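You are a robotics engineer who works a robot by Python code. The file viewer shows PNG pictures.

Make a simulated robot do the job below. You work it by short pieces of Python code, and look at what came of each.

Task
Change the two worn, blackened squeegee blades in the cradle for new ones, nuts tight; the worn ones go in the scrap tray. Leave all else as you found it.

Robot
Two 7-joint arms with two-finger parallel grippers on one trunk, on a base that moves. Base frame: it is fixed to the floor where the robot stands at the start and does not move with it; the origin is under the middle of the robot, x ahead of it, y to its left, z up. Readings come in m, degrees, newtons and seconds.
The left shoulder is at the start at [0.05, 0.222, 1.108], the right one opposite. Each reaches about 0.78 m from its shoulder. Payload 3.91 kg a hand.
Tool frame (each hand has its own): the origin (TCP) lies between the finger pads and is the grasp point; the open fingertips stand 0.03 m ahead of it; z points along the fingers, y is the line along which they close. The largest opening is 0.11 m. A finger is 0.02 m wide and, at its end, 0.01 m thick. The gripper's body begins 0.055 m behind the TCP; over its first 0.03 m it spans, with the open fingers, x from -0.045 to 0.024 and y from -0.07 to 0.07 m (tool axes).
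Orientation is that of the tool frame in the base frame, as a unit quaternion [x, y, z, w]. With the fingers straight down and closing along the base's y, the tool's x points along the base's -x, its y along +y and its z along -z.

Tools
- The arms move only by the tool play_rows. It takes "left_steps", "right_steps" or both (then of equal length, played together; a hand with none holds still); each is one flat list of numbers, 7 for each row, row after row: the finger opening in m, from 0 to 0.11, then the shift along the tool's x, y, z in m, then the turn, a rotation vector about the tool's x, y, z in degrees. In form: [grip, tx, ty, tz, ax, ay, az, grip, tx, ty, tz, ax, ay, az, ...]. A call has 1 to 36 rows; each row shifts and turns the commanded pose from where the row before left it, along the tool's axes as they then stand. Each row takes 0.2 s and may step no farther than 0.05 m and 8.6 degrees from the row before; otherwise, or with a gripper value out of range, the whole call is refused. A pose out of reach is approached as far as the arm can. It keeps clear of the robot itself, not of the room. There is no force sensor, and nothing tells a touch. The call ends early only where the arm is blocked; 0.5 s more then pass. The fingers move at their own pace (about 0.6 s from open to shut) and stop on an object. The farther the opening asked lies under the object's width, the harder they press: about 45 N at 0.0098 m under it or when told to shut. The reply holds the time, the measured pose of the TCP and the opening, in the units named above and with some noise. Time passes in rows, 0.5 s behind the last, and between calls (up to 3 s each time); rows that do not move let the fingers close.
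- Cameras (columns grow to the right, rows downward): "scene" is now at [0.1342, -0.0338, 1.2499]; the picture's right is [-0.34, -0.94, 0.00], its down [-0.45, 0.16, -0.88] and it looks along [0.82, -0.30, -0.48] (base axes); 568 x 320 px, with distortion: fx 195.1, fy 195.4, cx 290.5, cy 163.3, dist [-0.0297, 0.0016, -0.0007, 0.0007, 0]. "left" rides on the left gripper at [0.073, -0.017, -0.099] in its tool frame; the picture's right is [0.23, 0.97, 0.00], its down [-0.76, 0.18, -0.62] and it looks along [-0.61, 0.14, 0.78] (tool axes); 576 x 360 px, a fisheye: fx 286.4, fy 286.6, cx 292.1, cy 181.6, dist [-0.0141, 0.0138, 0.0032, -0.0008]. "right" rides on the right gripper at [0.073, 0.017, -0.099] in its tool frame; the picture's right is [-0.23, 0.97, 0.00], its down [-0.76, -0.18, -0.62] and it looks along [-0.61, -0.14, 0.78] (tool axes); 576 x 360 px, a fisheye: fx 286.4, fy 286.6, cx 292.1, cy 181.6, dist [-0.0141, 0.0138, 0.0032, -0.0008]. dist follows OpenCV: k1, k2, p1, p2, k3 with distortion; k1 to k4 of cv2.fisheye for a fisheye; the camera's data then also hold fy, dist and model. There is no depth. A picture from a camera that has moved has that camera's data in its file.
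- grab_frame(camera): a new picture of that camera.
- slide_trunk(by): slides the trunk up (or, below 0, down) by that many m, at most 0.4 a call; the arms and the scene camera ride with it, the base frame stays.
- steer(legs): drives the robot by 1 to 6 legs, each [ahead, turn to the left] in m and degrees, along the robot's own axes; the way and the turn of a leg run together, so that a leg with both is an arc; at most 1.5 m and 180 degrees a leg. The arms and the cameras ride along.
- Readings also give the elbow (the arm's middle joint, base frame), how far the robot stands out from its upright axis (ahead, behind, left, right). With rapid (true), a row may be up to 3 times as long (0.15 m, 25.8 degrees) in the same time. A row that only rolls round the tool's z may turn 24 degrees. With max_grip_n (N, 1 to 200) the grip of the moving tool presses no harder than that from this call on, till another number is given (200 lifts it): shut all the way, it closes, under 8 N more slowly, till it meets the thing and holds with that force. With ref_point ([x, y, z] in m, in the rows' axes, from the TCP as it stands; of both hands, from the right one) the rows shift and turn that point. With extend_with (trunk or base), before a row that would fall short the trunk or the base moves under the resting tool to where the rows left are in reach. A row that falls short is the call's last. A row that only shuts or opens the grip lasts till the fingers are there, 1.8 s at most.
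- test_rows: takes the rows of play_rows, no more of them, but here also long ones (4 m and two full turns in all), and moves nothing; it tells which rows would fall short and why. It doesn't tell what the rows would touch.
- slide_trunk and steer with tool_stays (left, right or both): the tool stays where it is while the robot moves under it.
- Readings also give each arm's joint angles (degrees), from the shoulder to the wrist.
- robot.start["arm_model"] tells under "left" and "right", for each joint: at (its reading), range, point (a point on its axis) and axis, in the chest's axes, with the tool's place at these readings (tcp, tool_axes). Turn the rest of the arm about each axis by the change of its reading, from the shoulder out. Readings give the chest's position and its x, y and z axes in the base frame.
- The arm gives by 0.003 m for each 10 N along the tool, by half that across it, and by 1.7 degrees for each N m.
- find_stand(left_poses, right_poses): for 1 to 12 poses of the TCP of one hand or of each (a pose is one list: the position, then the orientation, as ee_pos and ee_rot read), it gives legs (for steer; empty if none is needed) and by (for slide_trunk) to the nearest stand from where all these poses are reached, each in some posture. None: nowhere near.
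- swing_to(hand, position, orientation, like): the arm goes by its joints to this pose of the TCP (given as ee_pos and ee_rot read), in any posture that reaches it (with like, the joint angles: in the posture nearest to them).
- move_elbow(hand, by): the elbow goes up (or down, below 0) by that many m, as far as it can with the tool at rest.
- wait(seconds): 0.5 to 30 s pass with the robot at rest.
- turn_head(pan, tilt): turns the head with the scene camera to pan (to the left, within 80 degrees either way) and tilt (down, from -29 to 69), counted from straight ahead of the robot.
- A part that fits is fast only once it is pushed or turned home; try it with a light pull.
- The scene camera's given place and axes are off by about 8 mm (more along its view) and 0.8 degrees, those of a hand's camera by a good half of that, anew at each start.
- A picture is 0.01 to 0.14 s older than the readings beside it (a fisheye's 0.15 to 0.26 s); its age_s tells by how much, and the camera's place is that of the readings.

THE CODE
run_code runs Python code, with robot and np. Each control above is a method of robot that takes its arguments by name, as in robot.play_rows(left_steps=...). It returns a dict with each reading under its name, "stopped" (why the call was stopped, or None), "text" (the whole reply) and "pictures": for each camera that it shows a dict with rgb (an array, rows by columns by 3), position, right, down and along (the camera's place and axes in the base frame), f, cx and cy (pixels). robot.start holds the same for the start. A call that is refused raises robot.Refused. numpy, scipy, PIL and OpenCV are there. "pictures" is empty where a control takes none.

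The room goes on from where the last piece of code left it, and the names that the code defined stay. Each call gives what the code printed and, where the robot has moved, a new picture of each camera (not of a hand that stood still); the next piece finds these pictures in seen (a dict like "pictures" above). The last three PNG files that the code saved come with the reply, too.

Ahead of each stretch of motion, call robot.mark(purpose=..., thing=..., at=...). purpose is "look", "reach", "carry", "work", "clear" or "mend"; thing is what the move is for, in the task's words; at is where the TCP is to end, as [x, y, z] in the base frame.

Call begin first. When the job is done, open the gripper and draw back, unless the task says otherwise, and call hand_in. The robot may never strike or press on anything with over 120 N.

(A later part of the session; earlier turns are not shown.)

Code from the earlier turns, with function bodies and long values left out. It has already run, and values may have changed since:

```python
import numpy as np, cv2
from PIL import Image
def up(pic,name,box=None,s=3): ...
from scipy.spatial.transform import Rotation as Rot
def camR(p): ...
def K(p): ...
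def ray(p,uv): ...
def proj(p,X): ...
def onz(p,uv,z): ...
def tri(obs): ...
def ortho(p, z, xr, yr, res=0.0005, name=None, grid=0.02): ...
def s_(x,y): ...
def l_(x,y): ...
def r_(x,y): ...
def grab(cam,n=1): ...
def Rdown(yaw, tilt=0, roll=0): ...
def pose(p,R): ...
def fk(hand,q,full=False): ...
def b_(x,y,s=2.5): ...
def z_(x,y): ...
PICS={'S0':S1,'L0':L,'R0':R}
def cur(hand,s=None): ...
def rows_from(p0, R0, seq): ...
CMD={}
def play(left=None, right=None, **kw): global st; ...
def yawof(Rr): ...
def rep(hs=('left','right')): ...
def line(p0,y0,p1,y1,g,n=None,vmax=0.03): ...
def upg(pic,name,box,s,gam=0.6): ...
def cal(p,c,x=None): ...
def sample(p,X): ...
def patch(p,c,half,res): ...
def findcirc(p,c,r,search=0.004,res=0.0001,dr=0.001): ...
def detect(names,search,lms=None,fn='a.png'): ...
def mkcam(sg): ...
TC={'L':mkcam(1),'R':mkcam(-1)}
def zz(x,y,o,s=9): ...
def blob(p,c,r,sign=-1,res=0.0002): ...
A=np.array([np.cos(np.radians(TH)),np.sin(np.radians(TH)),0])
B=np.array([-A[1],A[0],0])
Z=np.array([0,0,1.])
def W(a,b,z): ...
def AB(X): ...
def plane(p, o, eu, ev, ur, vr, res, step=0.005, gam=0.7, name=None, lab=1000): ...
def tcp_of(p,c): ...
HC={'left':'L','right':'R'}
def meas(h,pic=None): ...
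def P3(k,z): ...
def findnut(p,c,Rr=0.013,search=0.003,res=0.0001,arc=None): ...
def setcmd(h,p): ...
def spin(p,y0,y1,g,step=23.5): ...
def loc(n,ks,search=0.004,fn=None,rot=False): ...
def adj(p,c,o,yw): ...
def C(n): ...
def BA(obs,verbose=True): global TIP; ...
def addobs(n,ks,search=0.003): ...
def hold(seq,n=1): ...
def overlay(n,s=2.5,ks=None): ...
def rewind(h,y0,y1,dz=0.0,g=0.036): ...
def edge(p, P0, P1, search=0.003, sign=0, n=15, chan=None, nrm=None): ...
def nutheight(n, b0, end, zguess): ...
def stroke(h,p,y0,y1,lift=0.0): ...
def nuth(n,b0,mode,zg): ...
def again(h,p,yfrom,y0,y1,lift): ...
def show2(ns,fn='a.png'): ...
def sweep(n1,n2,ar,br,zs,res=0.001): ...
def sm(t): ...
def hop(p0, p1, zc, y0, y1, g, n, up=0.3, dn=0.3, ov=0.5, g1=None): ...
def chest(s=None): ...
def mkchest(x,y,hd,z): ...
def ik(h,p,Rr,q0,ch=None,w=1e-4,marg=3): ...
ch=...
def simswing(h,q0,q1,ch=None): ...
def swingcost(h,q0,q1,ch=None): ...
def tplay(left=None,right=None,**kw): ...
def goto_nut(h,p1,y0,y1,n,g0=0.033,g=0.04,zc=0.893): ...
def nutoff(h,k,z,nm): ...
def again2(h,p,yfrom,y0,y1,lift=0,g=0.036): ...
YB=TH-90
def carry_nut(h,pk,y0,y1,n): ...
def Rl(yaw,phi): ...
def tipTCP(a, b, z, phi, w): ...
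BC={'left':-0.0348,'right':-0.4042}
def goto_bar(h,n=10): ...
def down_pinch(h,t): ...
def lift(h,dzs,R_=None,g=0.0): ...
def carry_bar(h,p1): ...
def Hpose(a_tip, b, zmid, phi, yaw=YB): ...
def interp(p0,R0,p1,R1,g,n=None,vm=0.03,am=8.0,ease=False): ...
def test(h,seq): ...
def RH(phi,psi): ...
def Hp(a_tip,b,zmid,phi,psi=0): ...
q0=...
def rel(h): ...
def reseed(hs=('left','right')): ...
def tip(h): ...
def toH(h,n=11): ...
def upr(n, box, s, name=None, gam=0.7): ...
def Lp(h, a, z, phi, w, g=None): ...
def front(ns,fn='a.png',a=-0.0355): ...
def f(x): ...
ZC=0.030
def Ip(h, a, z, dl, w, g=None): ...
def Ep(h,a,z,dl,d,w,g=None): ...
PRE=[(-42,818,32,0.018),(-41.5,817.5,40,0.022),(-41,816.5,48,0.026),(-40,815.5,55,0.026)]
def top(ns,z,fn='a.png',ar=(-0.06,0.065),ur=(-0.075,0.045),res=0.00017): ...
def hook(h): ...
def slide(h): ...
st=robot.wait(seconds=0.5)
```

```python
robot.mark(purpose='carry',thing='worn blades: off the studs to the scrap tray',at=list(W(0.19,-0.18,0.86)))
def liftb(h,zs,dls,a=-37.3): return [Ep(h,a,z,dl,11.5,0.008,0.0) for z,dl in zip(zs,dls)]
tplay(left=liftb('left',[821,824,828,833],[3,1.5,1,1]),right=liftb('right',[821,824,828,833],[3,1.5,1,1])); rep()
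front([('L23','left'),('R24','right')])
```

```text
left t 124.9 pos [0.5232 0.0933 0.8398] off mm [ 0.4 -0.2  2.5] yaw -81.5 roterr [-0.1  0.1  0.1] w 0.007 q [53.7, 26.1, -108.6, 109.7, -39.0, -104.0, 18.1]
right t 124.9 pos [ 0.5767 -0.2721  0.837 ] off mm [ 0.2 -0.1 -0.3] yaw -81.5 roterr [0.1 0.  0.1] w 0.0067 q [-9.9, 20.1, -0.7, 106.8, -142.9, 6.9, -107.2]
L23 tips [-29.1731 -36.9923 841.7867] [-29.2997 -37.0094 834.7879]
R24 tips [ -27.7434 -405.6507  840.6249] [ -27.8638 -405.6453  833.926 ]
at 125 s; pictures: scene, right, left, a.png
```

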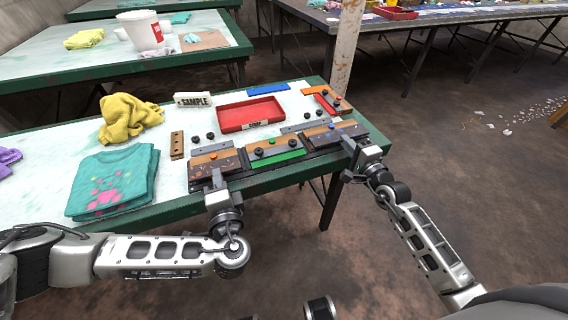

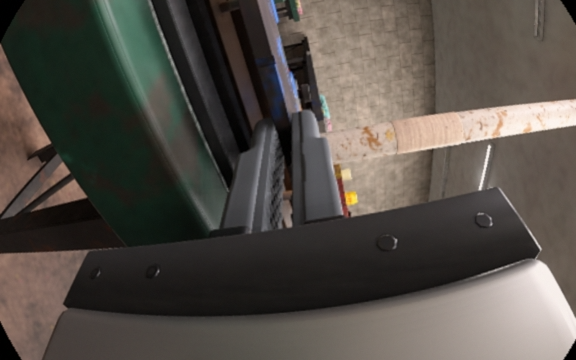

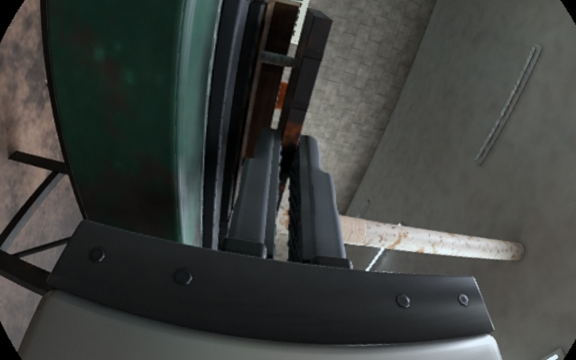

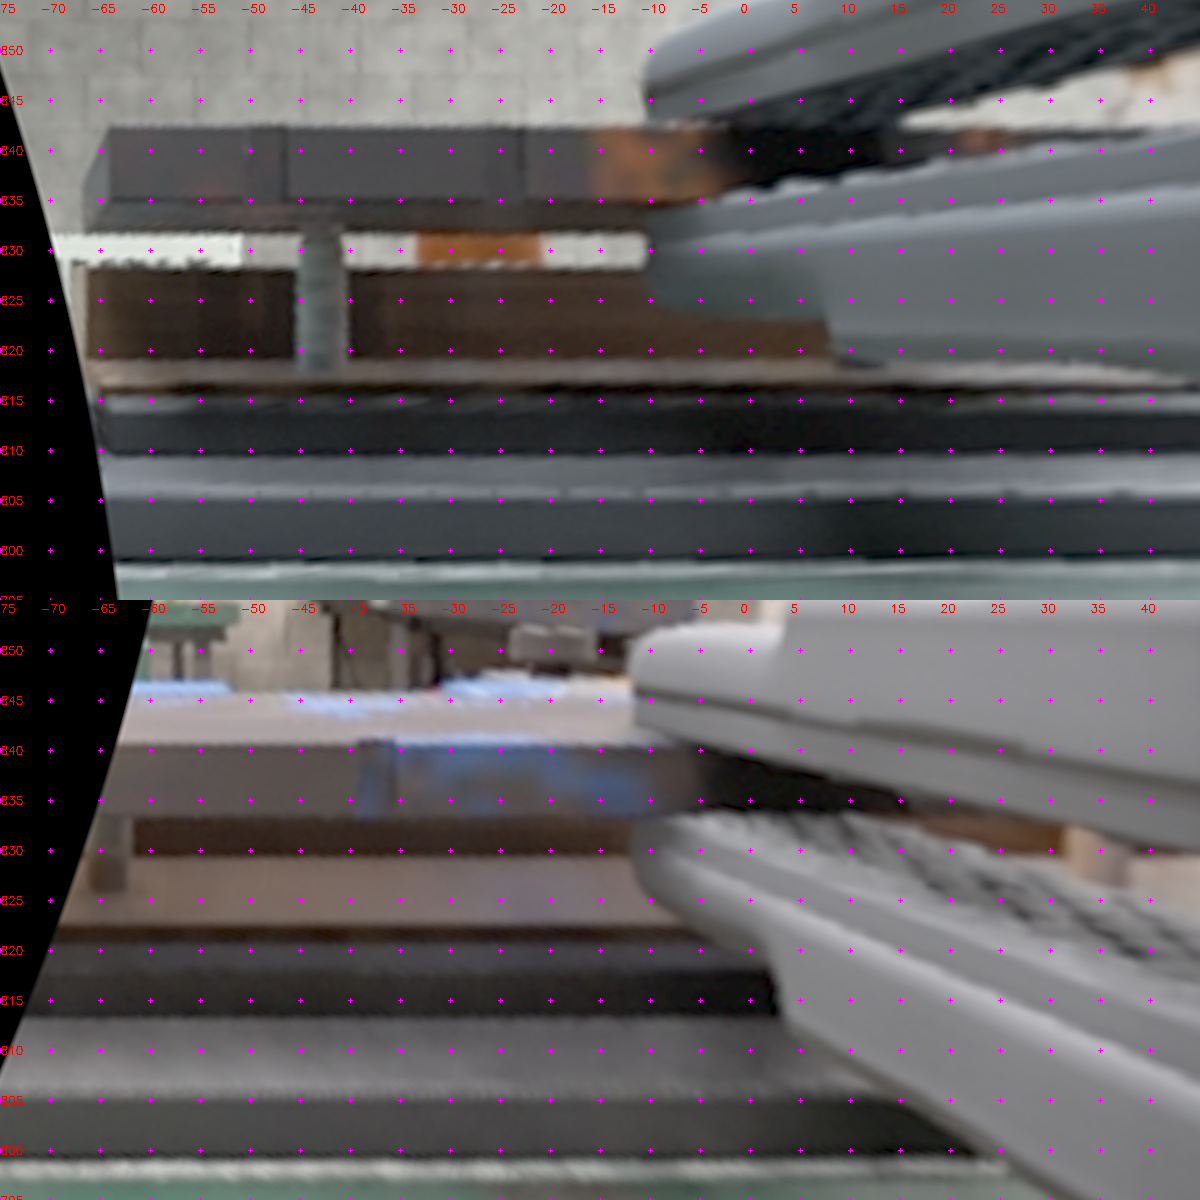

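```python
def tipp(h,X,phi,psi,g): 
    R_=RH(phi,psi); return (np.array(X,float)-ZC*R_.apply([0,0,1.]),R_,g)
def raise_(h,X1,psi,n=8):
    s=liftb(h,[839,846,853,862],[1,1,1,1]); X0=s[-1][0]+ZC*s[-1][1].apply([0,0,1.])
    for k in range(1,n+1):
        t=k/n; X=X0+(np.array(X1)-X0)*sm(t); X[2]=X0[2]+(X1[2]-X0[2])*np.sin(t*np.pi/2)
        s.append(tipp(h,X,89-44*t,psi*t,0.0))
    return s
tplay(left=raise_('left',[0.53,0.11,0.96],-20),right=raise_('right',[0.53,-0.225,0.96],-22)); rep(); print(st['left_elbow'],st['right_elbow'])
ch=mkchest(0.32,0,25,1.108); q0=[75,30,-80,60,-105,85,-60]
for nm,X,yw in [('blue',W(0.395,-0.298,0.832),YB),('orange',W(0.322,-0.491,0.832),YB-180),('orange',W(0.322,-0.491,0.832),YB),('place',W(-0.011,-0.035,0.865),YB),('place',W(-0.011,-0.035,0.865),YB-180)]:
    print(nm,yw,ik('right',X,Rdown(yw),q0[:6]+[-60 if yw==YB else 120],ch))
print(robot.find_stand(right_poses=[pose(W(0.395,-0.298,0.832),Rdown(YB)),pose(W(0.322,-0.491,0.832),Rdown(YB-180)),pose(W(-0.011,-0.035,0.865),Rdown(YB))])['text'])
```

```text
Traceback (most recent call last):
  File "code65", line 10, in <module>
    tplay(left=raise_('left',[0.53,0.11,0.96],-20),right=raise_('right',[0.53,-0.225,0.96],-22)); rep(); print(st['left_elbow'],st['right_elbow'])
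    ~~~~~^^^^^^^^^^^^^^^^^^^^^^^^^^^^^^^^^^^^^^^^^^^^^^^^^^^^^^^^^^^^^^^^^^^^^^^^^^^^^^^^^^^^^^^
  File "code46", line 8, in tplay
    if not t.startswith('every'): raise RuntimeError(t)
                                  ^^^^^^^^^^^^^^^^^^^^^
RuntimeError: right hand would fall short: row 7, 8, 9, 10, 11, 12 (row 7: the arm would meet the robot's body; short by 0.017 m and 5.0 degrees; another posture of the arm reaches the last pose; with extend_with the robot looks for a place from which the rows are in reach)
at 125 s; pictures: scene
```

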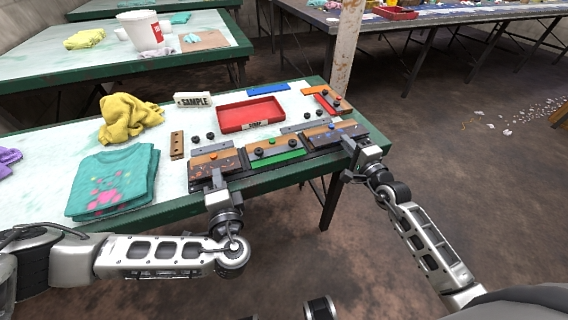

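```python
for X1,psi in [([0.60,-0.26,0.96],0),([0.60,-0.24,0.95],-10),([0.57,-0.26,0.95],0),([0.55,-0.25,0.95],0),([0.60,-0.22,0.95],-20)]:
    print(X1,psi,test('right',raise_('right',X1,psi))[:140])
ch=mkchest(0.32,0,25,1.108); q0=[75,30,-80,60,-105,85,-60]
for nm,X,yw in [('blue',W(0.395,-0.298,0.832),YB),('orange',W(0.322,-0.491,0.832),YB-180),('orange',W(0.322,-0.491,0.832),YB),('place',W(-0.011,-0.035,0.865),YB),('place',W(-0.011,-0.035,0.865),YB-180)]:
    print(nm,yw,ik('right',X,Rdown(yw),q0[:6]+[-60 if yw==YB else 120],ch))
print(robot.find_stand(right_poses=[pose(W(0.395,-0.298,0.832),Rdown(YB)),pose(W(0.322,-0.491,0.832),Rdown(YB-180)),pose(W(-0.011,-0.035,0.865),Rdown(YB))])['text'])
print(st['left_elbow'],st['right_elbow'])
```

```text
[0.6, -0.26, 0.96] 0 every row is in reach
[0.6, -0.24, 0.95] -10 right hand would fall short: row 8, 9, 10, 11, 12 (row 8: joint 5 at its end (1 is at the shoulder); short by 0.013 m and 4.0 degrees; anoth
[0.57, -0.26, 0.95] 0 every row is in reach
[0.55, -0.25, 0.95] 0 every row is in reach
[0.6, -0.22, 0.95] -20 right hand would fall short: row 7, 8, 9, 10, 11, 12 (row 7: the arm would meet the robot's body; short by 0.013 m and 4.0 degrees; another 
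blue -81.65 (array([  75.8,   37.1,  -76.7,   42.7, -101.1,   84.9,  -68.6]), np.float64(0.0), np.float64(0.0), array([ 0.75, -0.23,  1.05]))
orange -261.65 (array([ 69.4,  67.6, -76.3,  60.8, -94.1,  81.5,  99.2]), np.float64(0.0), np.float64(0.0), array([ 0.69, -0.37,  1.07]))
orange -81.65 (array([ 69.4,  67.6, -76.3,  60.8, -94.1,  81.5, -80.8]), np.float64(0.0), np.float64(0.0), array([ 0.69, -0.37,  1.07]))
place -81.65 (array([  67.3,   17.4,  -82.6,  125.3, -107.7,  102.5,   31.2]), np.float64(0.0), np.float64(0.0), array([ 0.73, -0.13,  1.  ]))
place -261.65 (array([ 145. ,  -20. , -142. ,  125.1,  -21.8,   17.3,  169. ]), np.float64(0.7), np.float64(1.3), array([ 0.57, -0.01,  1.32]))
legs: [[0.0, -18.4], [0.2372, 0.0], [0.0, 78.4]]
by: -0.1
[0.3501, 0.3368, 0.9391] [0.101, -0.3231, 0.8293]
at 125 s; pictures: scene
```

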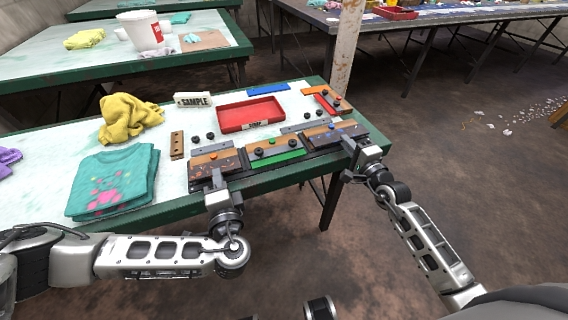

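```python
tplay(left=raise_('left',[0.53,0.11,0.96],-20),right=raise_('right',[0.56,-0.25,0.95],0)); rep(); print(st['left_elbow'],st['right_elbow'])
if st['right_elbow'][2]<0.97:
    st=robot.move_elbow(hand='right',by=float(1.0-st['right_elbow'][2])); rep(); print(st['stopped'],st['left_elbow'],st['right_elbow'])
```

```text
left t 127.9 pos [0.5084 0.114  0.9809] off mm [-0.8 -0.3 -0.3] yaw -101.5 roterr [-0.1 -0.2  0.1] w 0.007 q [75.0, 46.0, -72.6, 135.7, 43.6, -89.0, -18.0]
right t 127.9 pos [ 0.5426 -0.2534  0.9716] off mm [ 3.6 -0.3  0.4] yaw -81.8 roterr [ 0.1  0.3 -0.1] w 0.0067 q [24.4, 24.4, -0.6, 130.1, -150.4, 104.8, -77.7]
[0.3477, 0.4229, 1.0572] [0.2571, -0.3443, 0.8689]
left t 129.4 pos [0.5085 0.1141 0.9809] off mm [-0.7 -0.2 -0.3] yaw -101.6 roterr [-0.  -0.2  0. ] w 0.007 q [74.8, 46.0, -72.8, 135.7, 43.3, -88.9, -17.9]
right t 129.4 pos [ 0.5426 -0.2534  0.9714] off mm [ 3.6 -0.3  0.2] yaw -81.8 roterr [ 0.2  0.2 -0.2] w 0.0067 q [37.0, 60.7, -29.4, 130.1, -132.1, 79.8, -47.8]
None [0.3486, 0.4213, 1.0609] [0.2372, -0.4802, 0.9962]
at 129 s; pictures: scene, right, left
```

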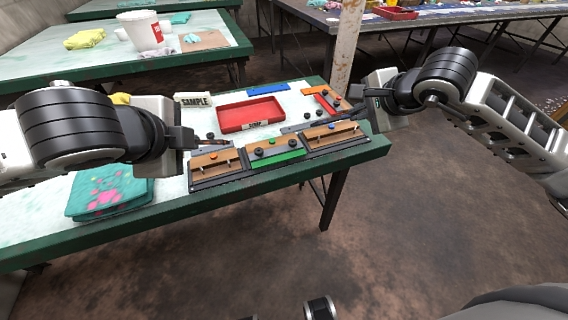

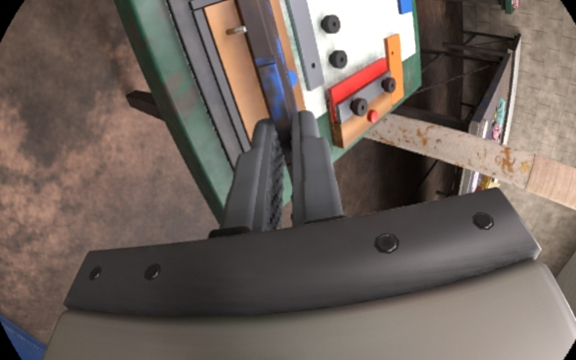

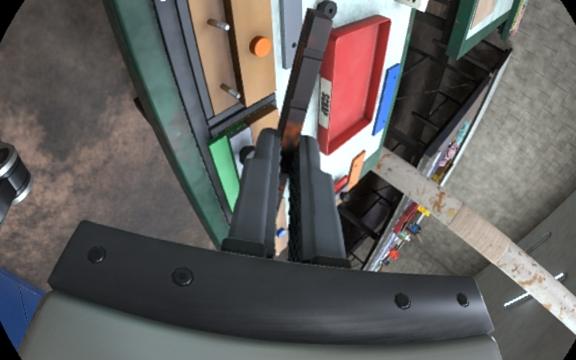

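```python
robot.mark(purpose='carry',thing='worn blades, to the scrap tray',at=list(W(0.22,-0.18,0.87)))
st=robot.steer(legs=[[0.145,0],[0.095,25]]); print(st['text'])
st=robot.turn_head(pan=-32,tilt=48)
reseed()
for h in HC: print(h,AB(tip(h)),yawof(CMD[h]['R']))
```

```text
time: 132.6
left_ee_pos: [0.6612, 0.3018, 0.9826]
left_ee_rot: [0.575, 0.723, 0.3, 0.237]
left_gripper_width: 0.007
left_joint angles: [75.0, 45.9, -72.6, 135.6, 43.8, -89.1, -18.0]
left_elbow: [0.3881, 0.5167, 1.0576]
right_ee_pos: [0.8431, -0.0187, 0.9717]
right_ee_rot: [0.444, 0.811, 0.334, 0.182]
right_gripper_width: 0.0067
right_joint angles: [36.9, 60.6, -29.3, 130.1, -132.3, 80.0, -47.9]
right_elbow: [0.6618, -0.3468, 0.9967]
trunk travel left (down, up): [-0.352, 0.13]
robot x, y, heading: [0.3174, 0.0184, 24.2]
stands out: [0.493, 0.293, 0.489, 0.55]
chest position: [0.3196, 0.0197, 1.11]
chest axes: [[0.9108, 0.413, -0.0001], [-0.413, 0.9108, 0.0], [0.0001, 0.0, 1.0]]
head pan, tilt: [-12.1, 47.9]
left [0.1312 0.1526 0.9628] -76.97375036663004
right [ 0.2636 -0.1846  0.9521] -57.3571242146345
at 134 s; pictures: scene, right, left
```

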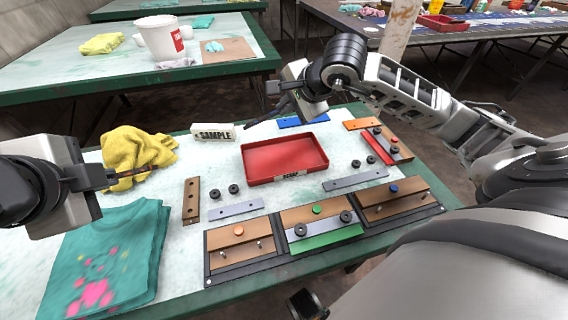

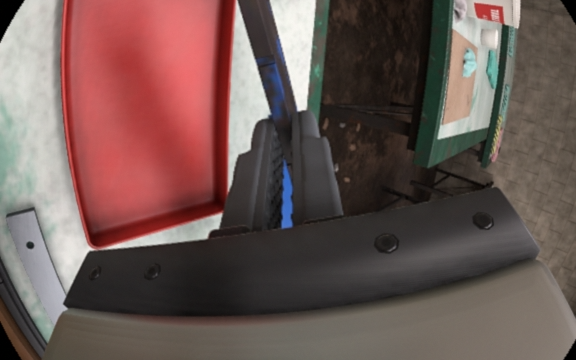

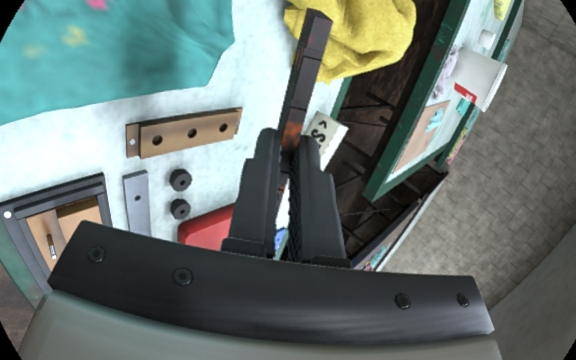

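```python
CH=mkchest(0.319,0.019,24.35,1.108)
PICS['S3']=grab('scene',6); PICS['R25']=grab('right',4); PICS['L24']=grab('left',4)
loc('S3',['s1','s2','h1','h2','h3','cG'],0.006); loc('L24',['s1','h1','h2','h3'],0.005)
plane(C('S3'),W(0,0,0.809),-B,A,(-0.10,0.60),(0.06,0.48),0.0005,0.02,name='a.png')
a=plane(C('R25'),W(0,0,0.826),-B,A,(0.04,0.33),(0.14,0.34),0.0004,0.02); b=plane(C('S3'),W(0,0,0.826),-B,A,(0.04,0.33),(0.14,0.34),0.0004,0.02)
Image.fromarray(np.hstack([a,b])).save('b.png')
```

```text
S3 poff [-0.1 -0.1 -0.8] tcp None res [ 0.   0.  -0.2 -0.1 -0.1  0.1 -0.   0.3 -0.   0.1  0.5 -1.2]
L24 poff [-1.5 -1.9 -0. ] tcp [0.6604 0.2993 0.9825] res [-0.1 -0.8 -0.  -0.  -0.1  0.2  0.3  0.3]
at 134 s; pictures: a.png, b.png
```

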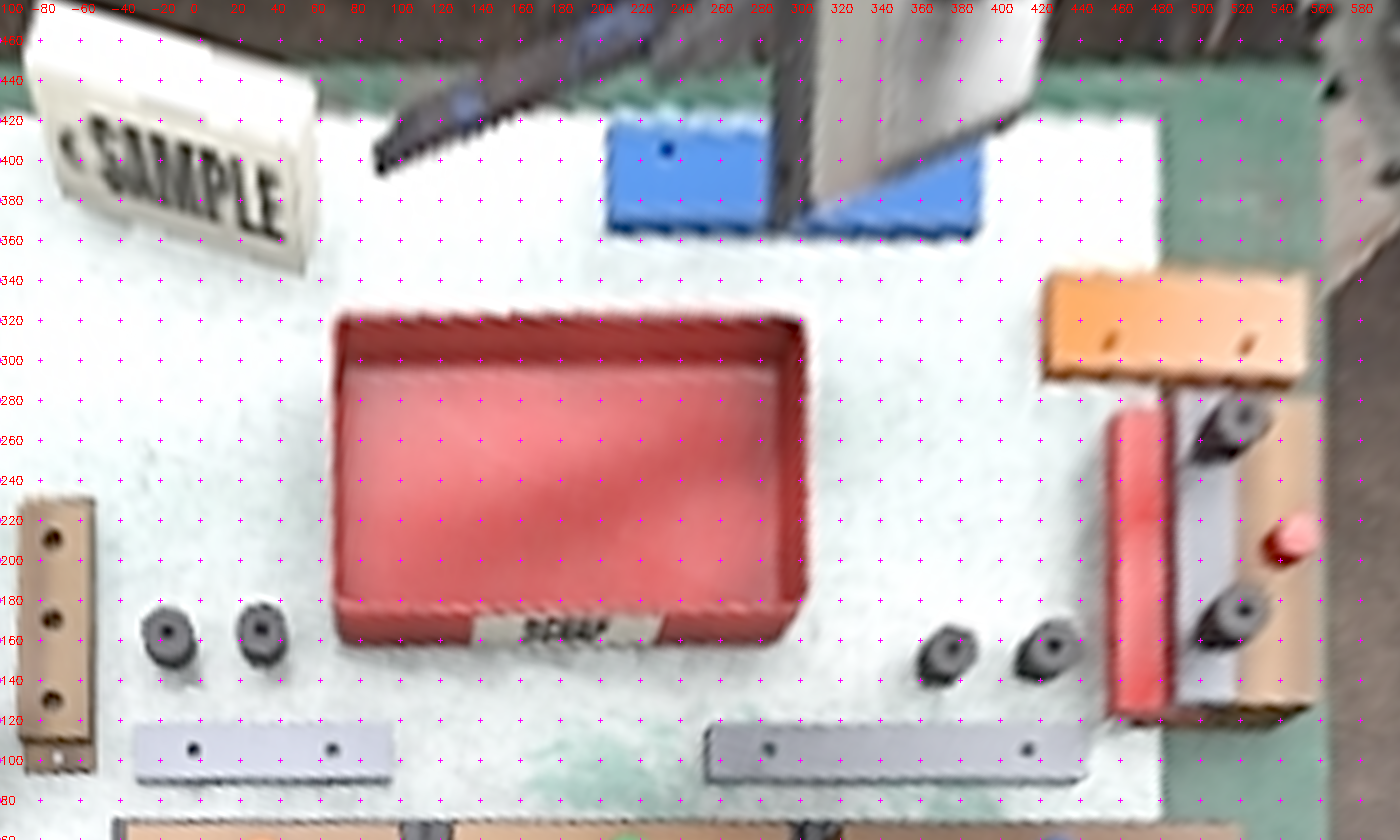

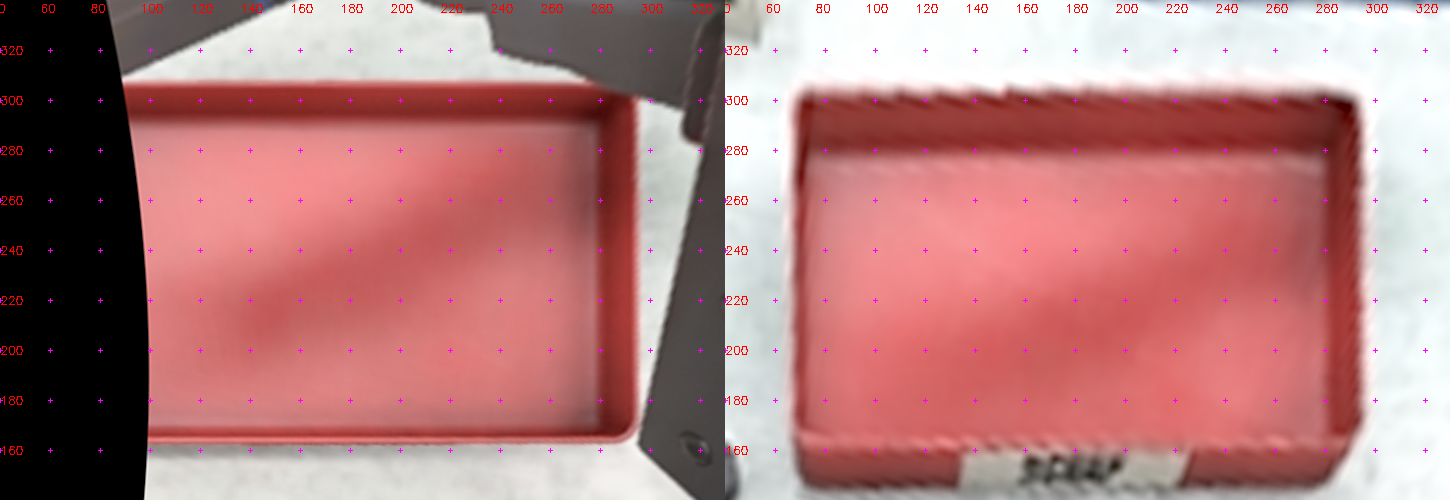

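```python
def Ib(b,a,z,dl,w,g=None):
    phi=90-dl; R_=Rl(YB,phi); f=np.radians(phi); c=np.cos(f)*A+np.sin(f)*Z
    return (W(a/1000,b,z/1000)+c*w/2-ZC*R_.apply([0,0,1.]),R_,w if g is None else g)
def todrop(h,b,afar,n):
    p1,R1_,_=tipp(h,W((afar-27)/1000,b,0.8365),48,0,0.0); p0,R0=CMD[h]['p'],CMD[h]['R']; rv=(R1_*R0.inv()).as_rotvec(); s=[]
    for k in range(1,n+1):
        t=k/n; u=sm(t*1.3); p=p0+(p1-p0)*u; p[2]=p0[2]+(p1[2]+0.002-p0[2])*sm((t-0.25)/0.75); s.append((p,Rot.from_rotvec(rv*u)*R0,0.0))
    return s+[(p1,R1_,0.0)]
def letdown(b,afar,zl):
    a=afar-27-2.7
    return [Ib(b,a-2,830,43,0.016),Ib(b,a-6,(830+zl)/2,49,0.024),Ib(b,a-11,zl,55,0.030),Ib(b,a-19,zl+3,60,0.034),Ib(b,a-22,zl+16,64,0.034),Ib(b,a-20,zl+42,70,0.040)]
r=todrop('right',-0.182,293,8)+letdown(-0.182,293,815)
tplay(right=r); rep(['right']); print(st['right_elbow'])
```

```text
right t 137.8 pos [ 0.8484 -0.0107  0.8905] off mm [-0.1 -3.2 -1.5] yaw -81.6 roterr [-0.3  0.   0.1] w 0.0401 q [63.9, 53.1, -66.0, 112.2, -122.1, 91.5, -20.8]
[0.7122, -0.2949, 1.0318]
at 138 s; pictures: scene, right
```

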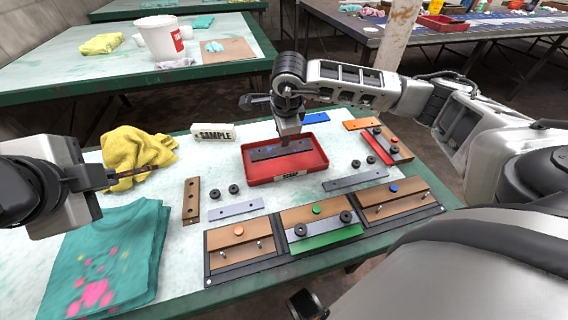

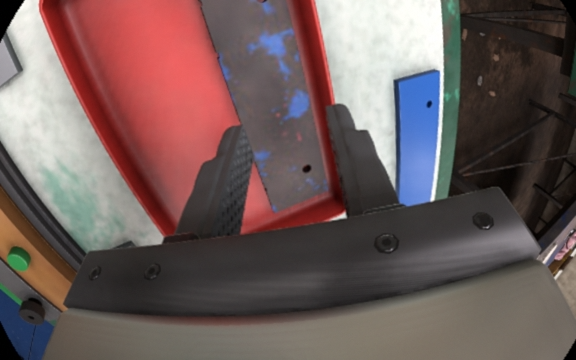

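```python
X,_=tri([(C('S0'),(312,100)),(C('S1'),(350,52)),(C('S3'),(395,37))]); print('pillar about',X)
def Rany(yaw,phi): return Rot.from_rotvec(-B*np.radians(phi))*Rdown(yaw)
p1=W(0.318,-0.488,0.860); n=22
hp=hop(CMD['right']['p'],p1,0.915,YB,YB-180,0.062,n,0.2,0.25,0.8)
r=[(x[0],Rany(YB-180*(k+1)/n,20*(1-sm((k+1)/n*1.2))),0.062) for k,x in enumerate(hp)]
l=[(CMD['left']['p'],CMD['left']['R'],0.0)]*2+todrop('left',-0.165,240,14)+letdown(-0.165,240,820)
robot.mark(purpose='carry',thing='worn orange blade to the scrap tray; right hand to the new orange blade',at=list(l[15][0]))
print(min(np.linalg.norm(a[0]-b[0]) for a,b in zip(l,r)))
tplay(left=l,right=r); st=robot.wait(seconds=0.5); rep(); print(st['left_elbow'],st['right_elbow'])
PICS['R26']=grab('right',6); print(AB(tcp_of(C('R26'),'R')[0])*1000,AB(C('R26')['position'])*1000)
plane(C('R26'),W(0.318,-0.488,0.809),-B,A,(-0.085,0.085),(-0.06,0.045),0.000125,0.005,name='a.png');
```

```text
pillar about [ 1.0188 -0.4152  1.0232]
0.21962570949638116
left t 143.5 pos [0.7937 0.002  0.8975] off mm [0.1 0.4 0.5] yaw -81.8 roterr [ 0.2 -0.1 -0.2] w 0.0405 q [73.6, -23.1, -78.3, 62.7, 49.6, -90.4, -25.1]
right t 143.5 pos [ 0.9571 -0.2998  0.8592] off mm [-1.3  0.8 -0.8] yaw 98.6 roterr [-0.1  0.2  0.2] w 0.0618 q [54.1, 65.2, -45.4, 61.5, -108.0, 93.1, 95.9]
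[0.5614, 0.2281, 1.0391] [0.6769, -0.3517, 1.0401]
[ 317.6686 -488.6924  859.2666] [ 301.3083 -553.614   955.9736]
at 143 s; pictures: scene, right, left, a.png
```

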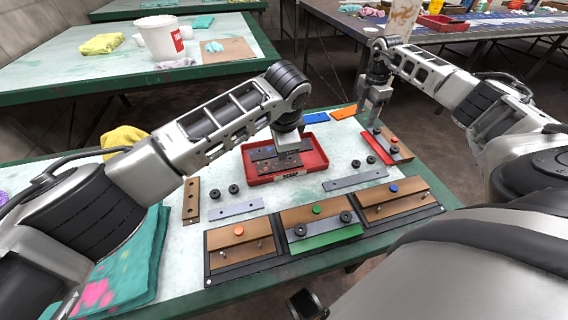

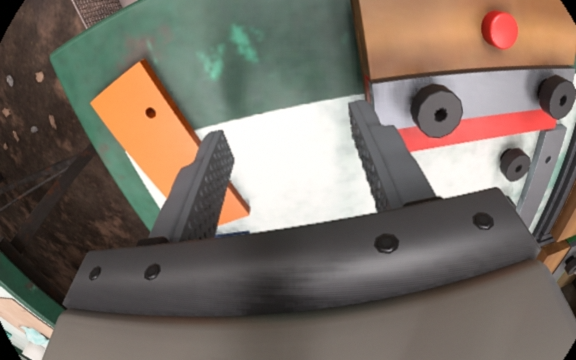

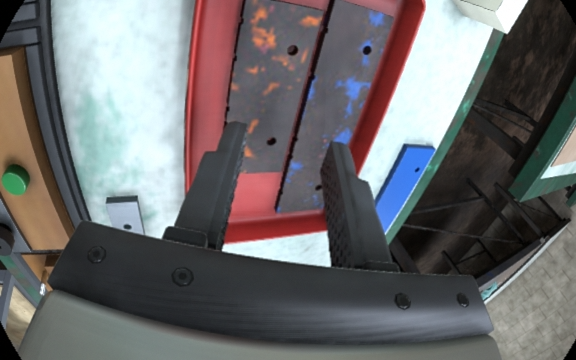

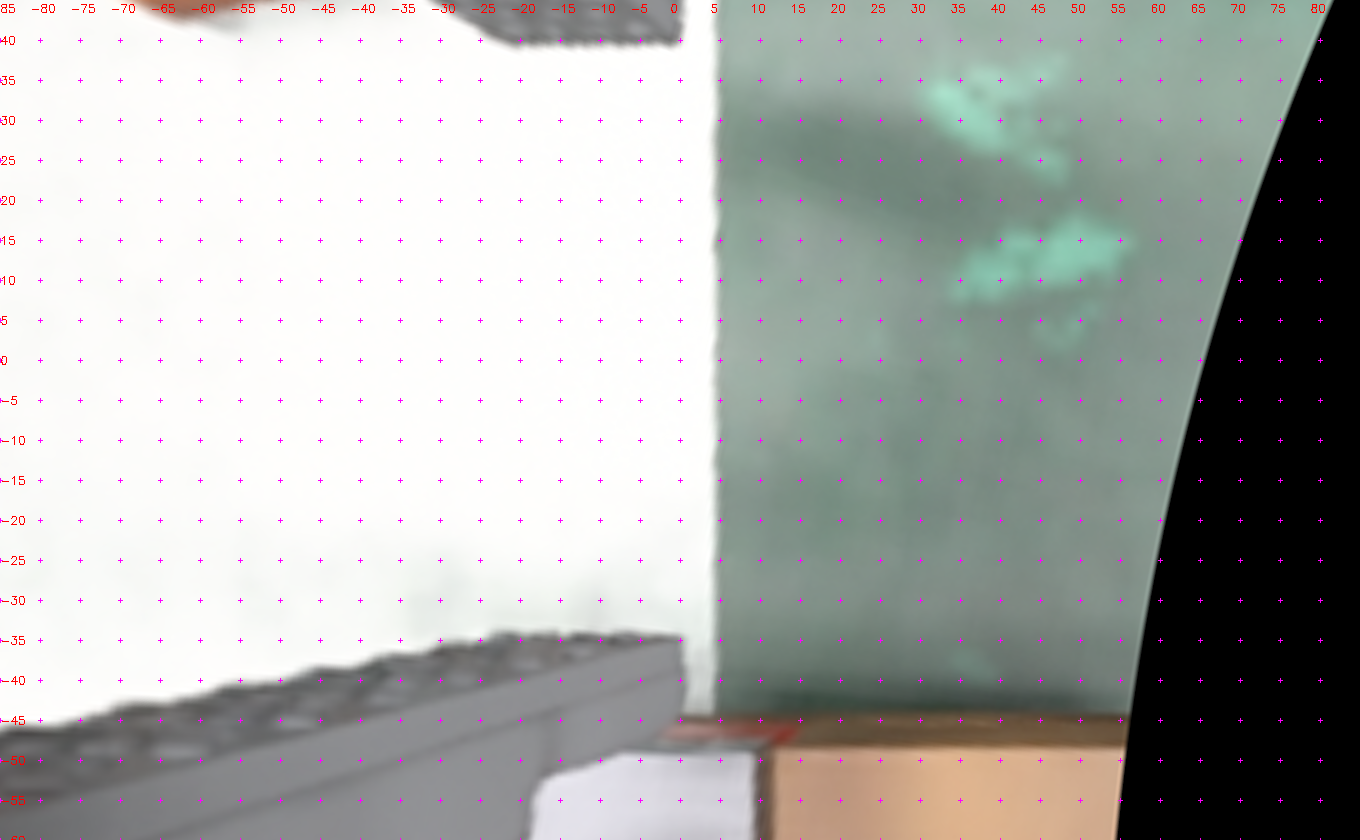

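```python
PICS['S4']=grab('scene',6); PICS['L25']=grab('left',6); loc('S4',['s1','h1','h2','h3','cG'],0.006)
a=plane(C('S3'),W(0,0,0.809),-B,A,(0.16,0.62),(0.10,0.48),0.00065,0.02); b=plane(C('S4'),W(0,0,0.809),-B,A,(0.16,0.62),(0.10,0.48),0.00065,0.02)
Image.fromarray(np.hstack([a,b])).save('a.png')
plane(C('R26'),W(0,0,0.809),-B,A,(0.38,0.60),(0.26,0.46),0.0002,0.01,name='b.png')
for n in ['S0','S1','S3','S4']: print(n,C(n)['position'])
Image.fromarray(np.hstack([upg(PICS['S0'],None,(285,60,335,190),6,1),upg(PICS['S1'],None,(325,0,375,130),6,1),upg(PICS['S3'],None,(370,0,430,130),6,1)])).save('c.png')
```

```text
S4 poff [-0.5 -0.5  0. ] tcp None res [ 0.  -0.1 -0.1  0.1 -0.   0.3 -0.1  0.1  0.2 -1.2]
S0 [ 0.1347 -0.0312  1.2529]
S1 [ 0.3046 -0.0167  1.2215]
S3 [0.4416 0.0274 1.2227]
S4 [0.4411 0.0269 1.2239]
at 143 s; pictures: a.png, b.png, c.png
```

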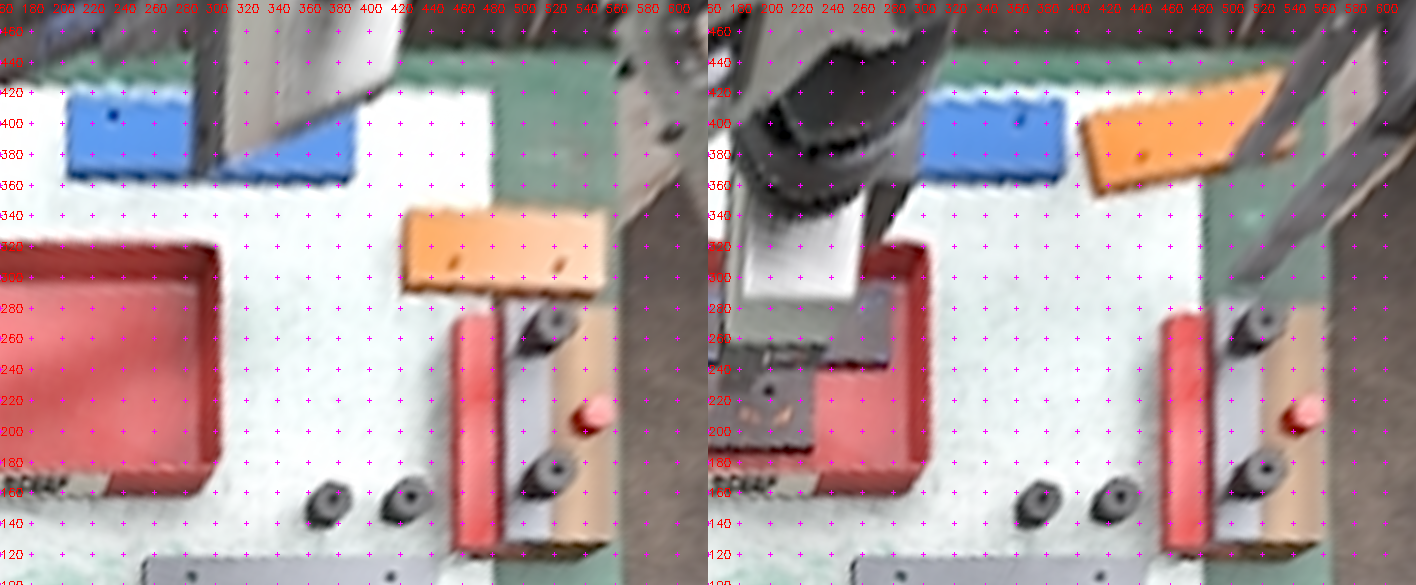

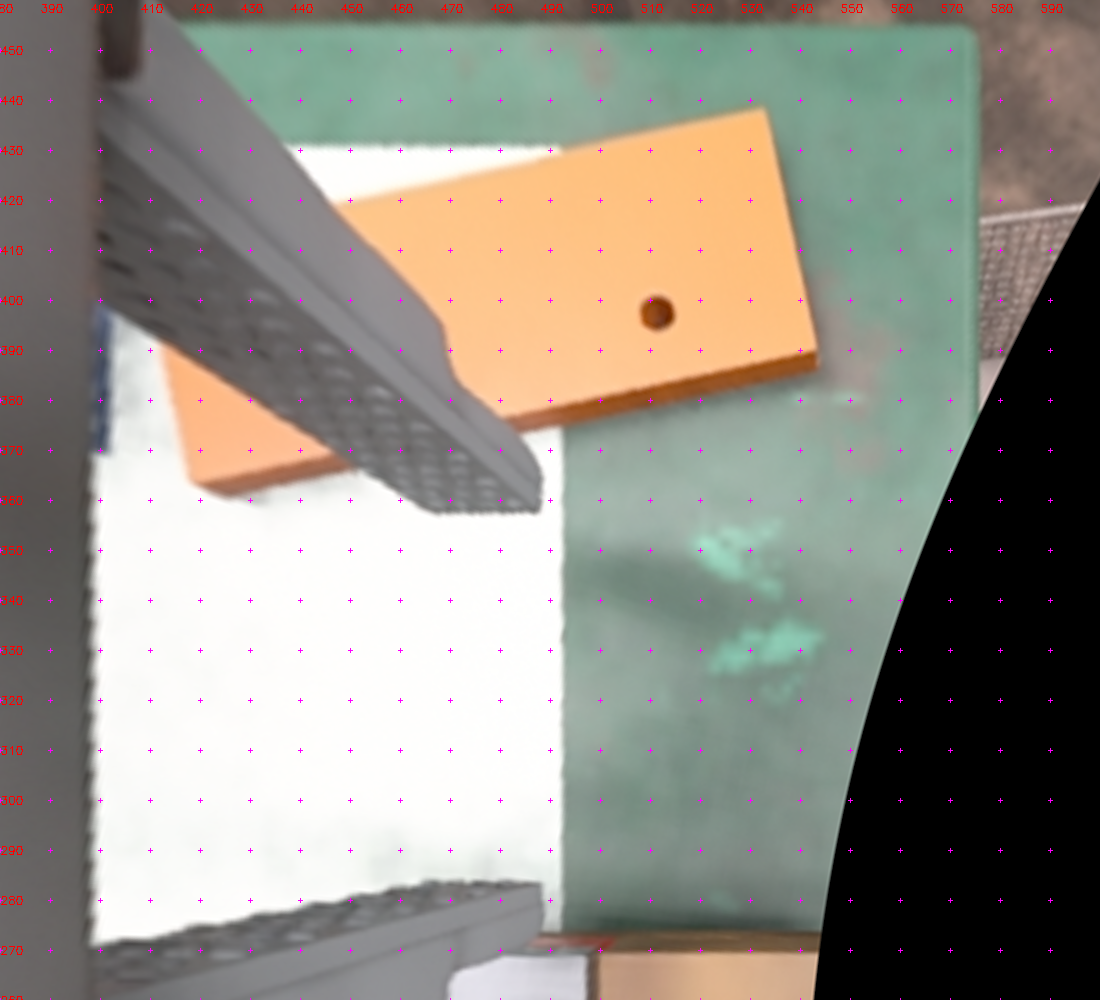

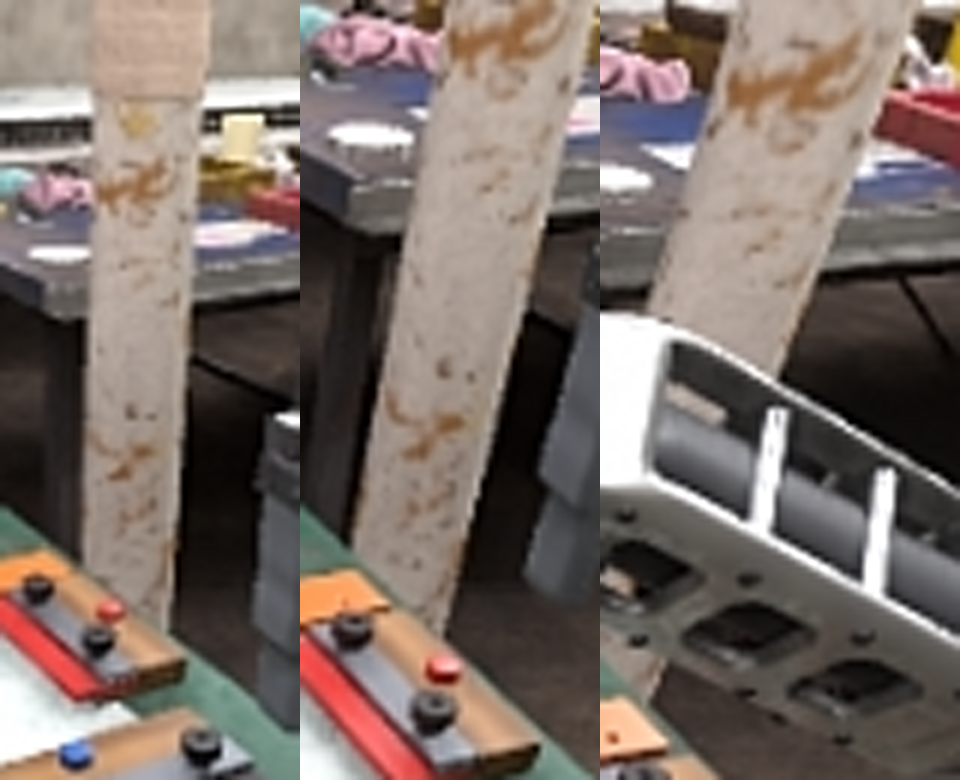

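```python
print('pillar',tri([(C('S0'),(307.5,90.8)),(C('S1'),(359.2,6.7)),(C('S3'),(402.5,14.2))]))
XO=W(0.402,-0.4744,0.8345); YO=YB-180+12
print(robot.find_stand(right_poses=[pose(XO,Rdown(YO))])['text'])
print(robot.find_stand(right_poses=[pose(XO,Rdown(YO)),pose(W(0.392,-0.298,0.8345),Rdown(YB)),pose(W(-0.011,-0.035,0.865),Rdown(YB))])['text'])
print(test('right',line(CMD['right']['p'],YB-180,XO+[0,0,0.02],YO,0.062)))
for x,y,hd in [(0.319,0.019,36),(0.336,0.028,34),(0.345,0.032,30),(0.36,0.037,24.3)]:
    ch=mkchest(x,y,hd,1.108); print(x,y,hd)
    print('  ',ik('right',XO,Rdown(YO),[70,50,-70,40,-100,85,90],ch)); print('  ',ik('right',W(-0.011,-0.035,0.865),Rdown(YB),[67,17,-82,125,-107,100,30],ch))
```

```text
pillar (array([ 1.5139, -0.6821,  1.011 ]), [array([0. , 0.3]), array([ 0.1, -0.5]), array([-0. ,  0.1])])
legs: [[0.0, 71.6], [-0.2372, 0.0], [0.0, -41.6]]
by: -0.1
legs: [[0.0, 63.4], [-0.1677, 0.0], [0.0, -3.4]]
by: 0.0
right hand would fall short: row 3 (row 3: the arm is stretched; short by 0.012 m and 1.0 degrees; no clear posture reaches the last pose from here; it does with the base 0.1 m ahead and 0.0 to the left; it does with the tool turned by [10.0, -28.0, 0.0] degrees about the base axes; with extend_with the robot looks for a place from which the rows are in reach)
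0.319 0.019 36
   (array([ 67.8,  64.9, -67.7,  31.9, -96.6,  83.2,  71.3]), np.float64(0.0), np.float64(0.0), array([ 0.75, -0.26,  1.06]))
   (array([  65.2,   31.5,  -81.2,  137.6, -107.8,  102.3,   40.2]), np.float64(0.0), np.float64(0.0), array([ 0.77, -0.1 ,  1.  ]))
0.336 0.028 34
   (array([ 66.1,  67.5, -68. ,  40.2, -95.5,  83. ,  75. ]), np.float64(0.0), np.float64(0.0), array([ 0.75, -0.28,  1.06]))
   (array([  64.9,   28. ,  -82.5,  138.9, -108.3,  103.3,   43. ]), np.float64(0.0), np.float64(0.0), array([ 0.78, -0.09,  0.99]))
0.345 0.032 30
   (array([ 68.4,  62.7, -68.6,  39.9, -97.8,  83.8,  75.5]), np.float64(0.0), np.float64(0.0), array([ 0.75, -0.28,  1.06]))
   (array([  65.3,   23.5,  -83.6,  137.3, -108.4,  103.8,   42. ]), np.float64(0.0), np.float64(0.0), array([ 0.77, -0.09,  0.99]))
0.36 0.037 24.3
   (array([  70.9,   56.1,  -69.7,   39.9, -100. ,   84.6,   76.4]), np.float64(0.0), np.float64(0.0), array([ 0.75, -0.29,  1.06]))
   (array([  65.8,   17.1,  -85.3,  135.3, -108.6,  104.3,   40.8]), np.float64(0.0), np.float64(0.0), array([ 0.77, -0.1 ,  0.99]))
at 143 s; pictures: scene
```

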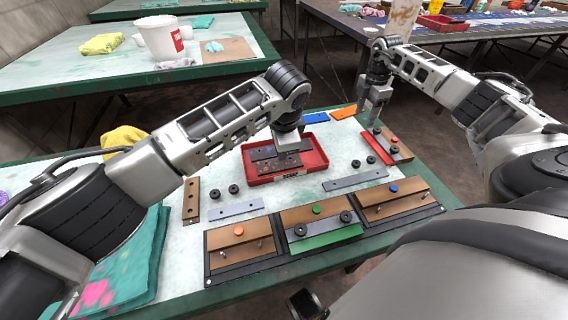

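```python
robot.mark(purpose='reach',thing='new orange blade',at=list(XO))
st=robot.steer(legs=[[0.008,12]],tool_stays='right'); print(st['stopped'],st['robot x, y, heading'])
reseed(); rep()
p1=XO+[0,0,0.022]
r=[(CMD['right']['p']+(p1-CMD['right']['p'])*sm(k/7),Rdown(YB-180+12*k/7),0.064) for k in range(1,8)]
WAITL=W(0.105,0.19,0.95)
pl0=CMD['left']['p']; l=interp(pl0,CMD['left']['R'],WAITL,Rdown(YB),0.04,n=10,ease=True)
for k,x in enumerate(l): x[0][2]=pl0[2]+(0.95-pl0[2])*np.sin((k+1)/10*np.pi/2)
tplay(left=l,right=r); st=robot.wait(seconds=0.5); rep()
PICS['R27']=grab('right',6); t27,R27=tcp_of(C('R27'),'R'); print(AB(t27)*1000,AB(C('R27')['position'])*1000)
A2=Rot.from_euler('z',12,degrees=True).apply(A); B2=np.cross(Z,A2)
plane(C('R27'),np.r_[t27[:2],t27[2]-0.8565+0.809],-B2,A2,(-0.085,0.085),(-0.045,0.045),0.000125,0.005,name='a.png');
```

```text
None [0.3255, 0.0217, 36.1]
left t 146.4 pos [0.7919 0.1039 0.8964] off mm [-0.9  0.2 -0. ] yaw -69.6 roterr [0.1 0.1 0. ] w 0.0405 q [73.4, -23.1, -78.1, 62.9, 49.3, -90.5, -24.9]
right t 146.4 pos [ 0.957  -0.3015  0.8592] off mm [-0.  0.  0.] yaw 98.6 roterr [-0.  -0.1 -0.1] w 0.0618 q [31.9, 93.1, -48.0, 72.9, -82.9, 75.5, 97.7]
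left t 149.4 pos [0.6509 0.3415 0.9522] off mm [1.7 2.3 2.2] yaw -81.8 roterr [ 0.   0.  -0.2] w 0.0405 q [83.9, 22.8, -75.7, 93.4, 84.9, -102.1, -48.9]
right t 149.4 pos [ 1.0399 -0.2747  0.8572] off mm [0.4 0.3 0.7] yaw 110.2 roterr [-0.1  0.2 -0.1] w 0.0636 q [57.8, 66.6, -43.4, 38.7, -110.6, 90.7, 72.8]
[ 403.0041 -475.0239  856.786 ] [ 400.15   -542.0699  953.3851]
at 149 s; pictures: scene, right, left, a.png
```

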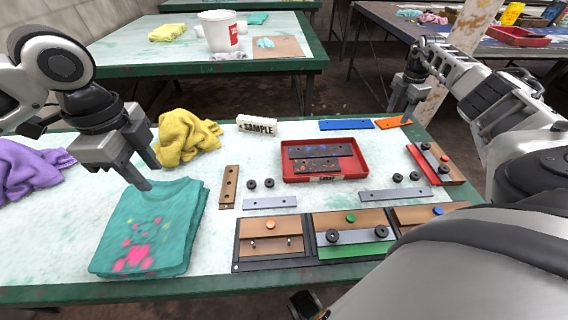

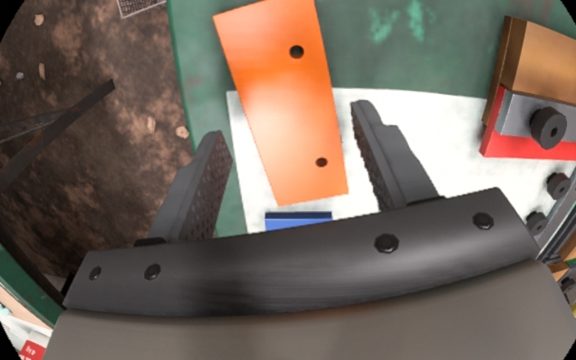

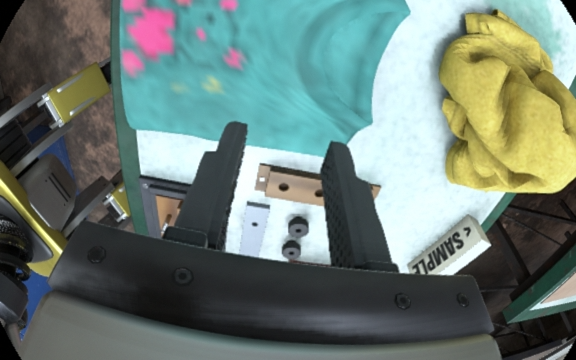

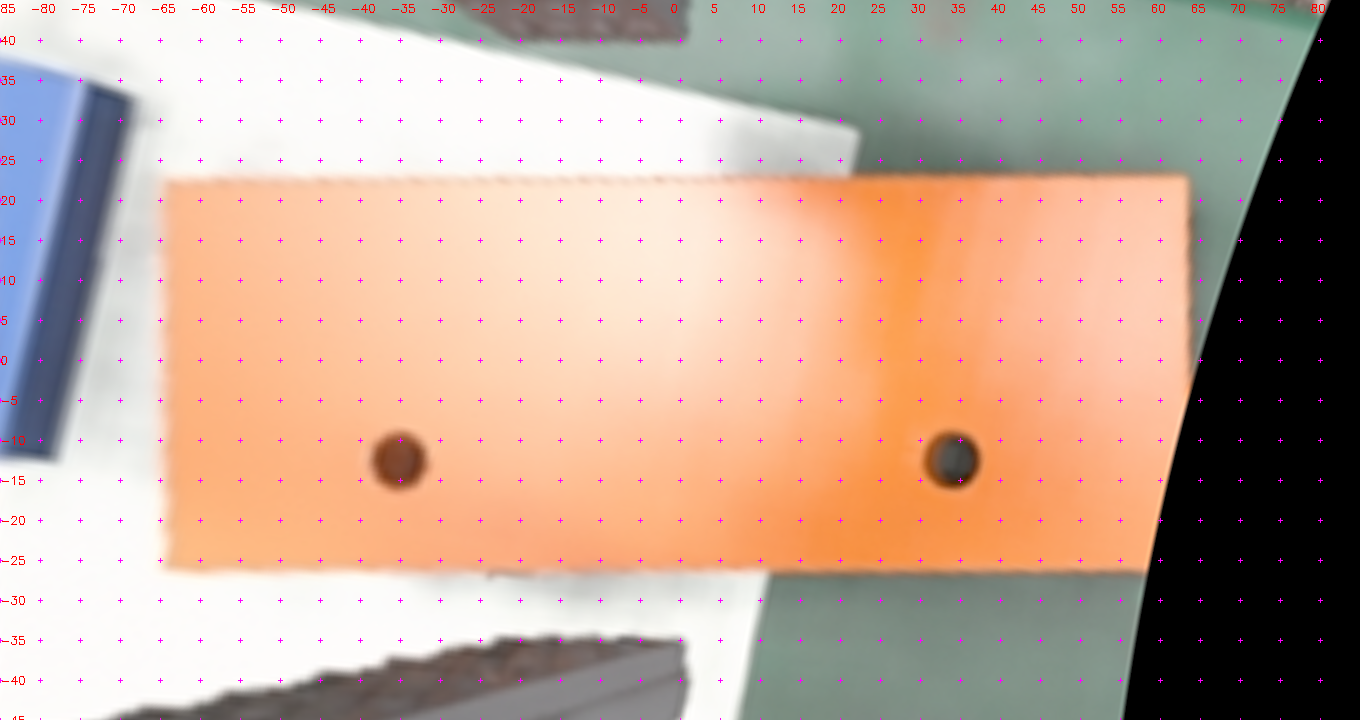

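```python
g=CMD['right']['p']-0.0015*A2+0.0014*B2; g[2]=0.8324; Ro=Rdown(YO)
r=[(g+[0,0,0.013],Ro,0.060),(g+[0,0,0.004],Ro,0.060),(g,Ro,0.060),(g,Ro,0.060),(g,Ro,0.0)]
tplay(right=r,max_grip_n=25); rep(['right'])
robot.mark(purpose='carry',thing='new orange blade, onto the orange squeegee',at=list(W(-0.011,-0.035,0.856)))
if 0.047<st['right_gripper_width']<0.052:
    play(right=lift('right',[0.006,0.018])); st=robot.wait(seconds=0.5); rep(['right'])
def toolview(n,z,fn=None,xr=(-0.10,0.10),yr=(-0.04,0.04),res=0.000125,gam=0.7):
    t=cal(TC[n[0]],n[0]); t['rgb']=PICS[n]['rgb']
    return plane(t,np.array([0,0,z]),np.array([-1.,0,0]),np.array([0,1.,0]),xr,yr,res,0.005,gam,name=fn)
PICS['R28']=grab('right',6); toolview('R28',0.0255,'a.png',(-0.08,0.08));
```

```text
right t 151.6 pos [ 1.038  -0.2739  0.8332] off mm [0.4 0.3 0.8] yaw 110.4 roterr [-0.1  0.1  0. ] w 0.0487 q [54.3, 66.0, -43.2, 38.3, -109.1, 87.5, 72.9]
right t 153.0 pos [ 1.0391 -0.2751  0.8516] off mm [ 1.5 -0.9  1.2] yaw 110.4 roterr [-0.1  0.1  0. ] w 0.0487 q [56.4, 67.0, -43.3, 39.5, -109.7, 89.9, 73.3]
at 153 s; pictures: scene, right, a.png
```

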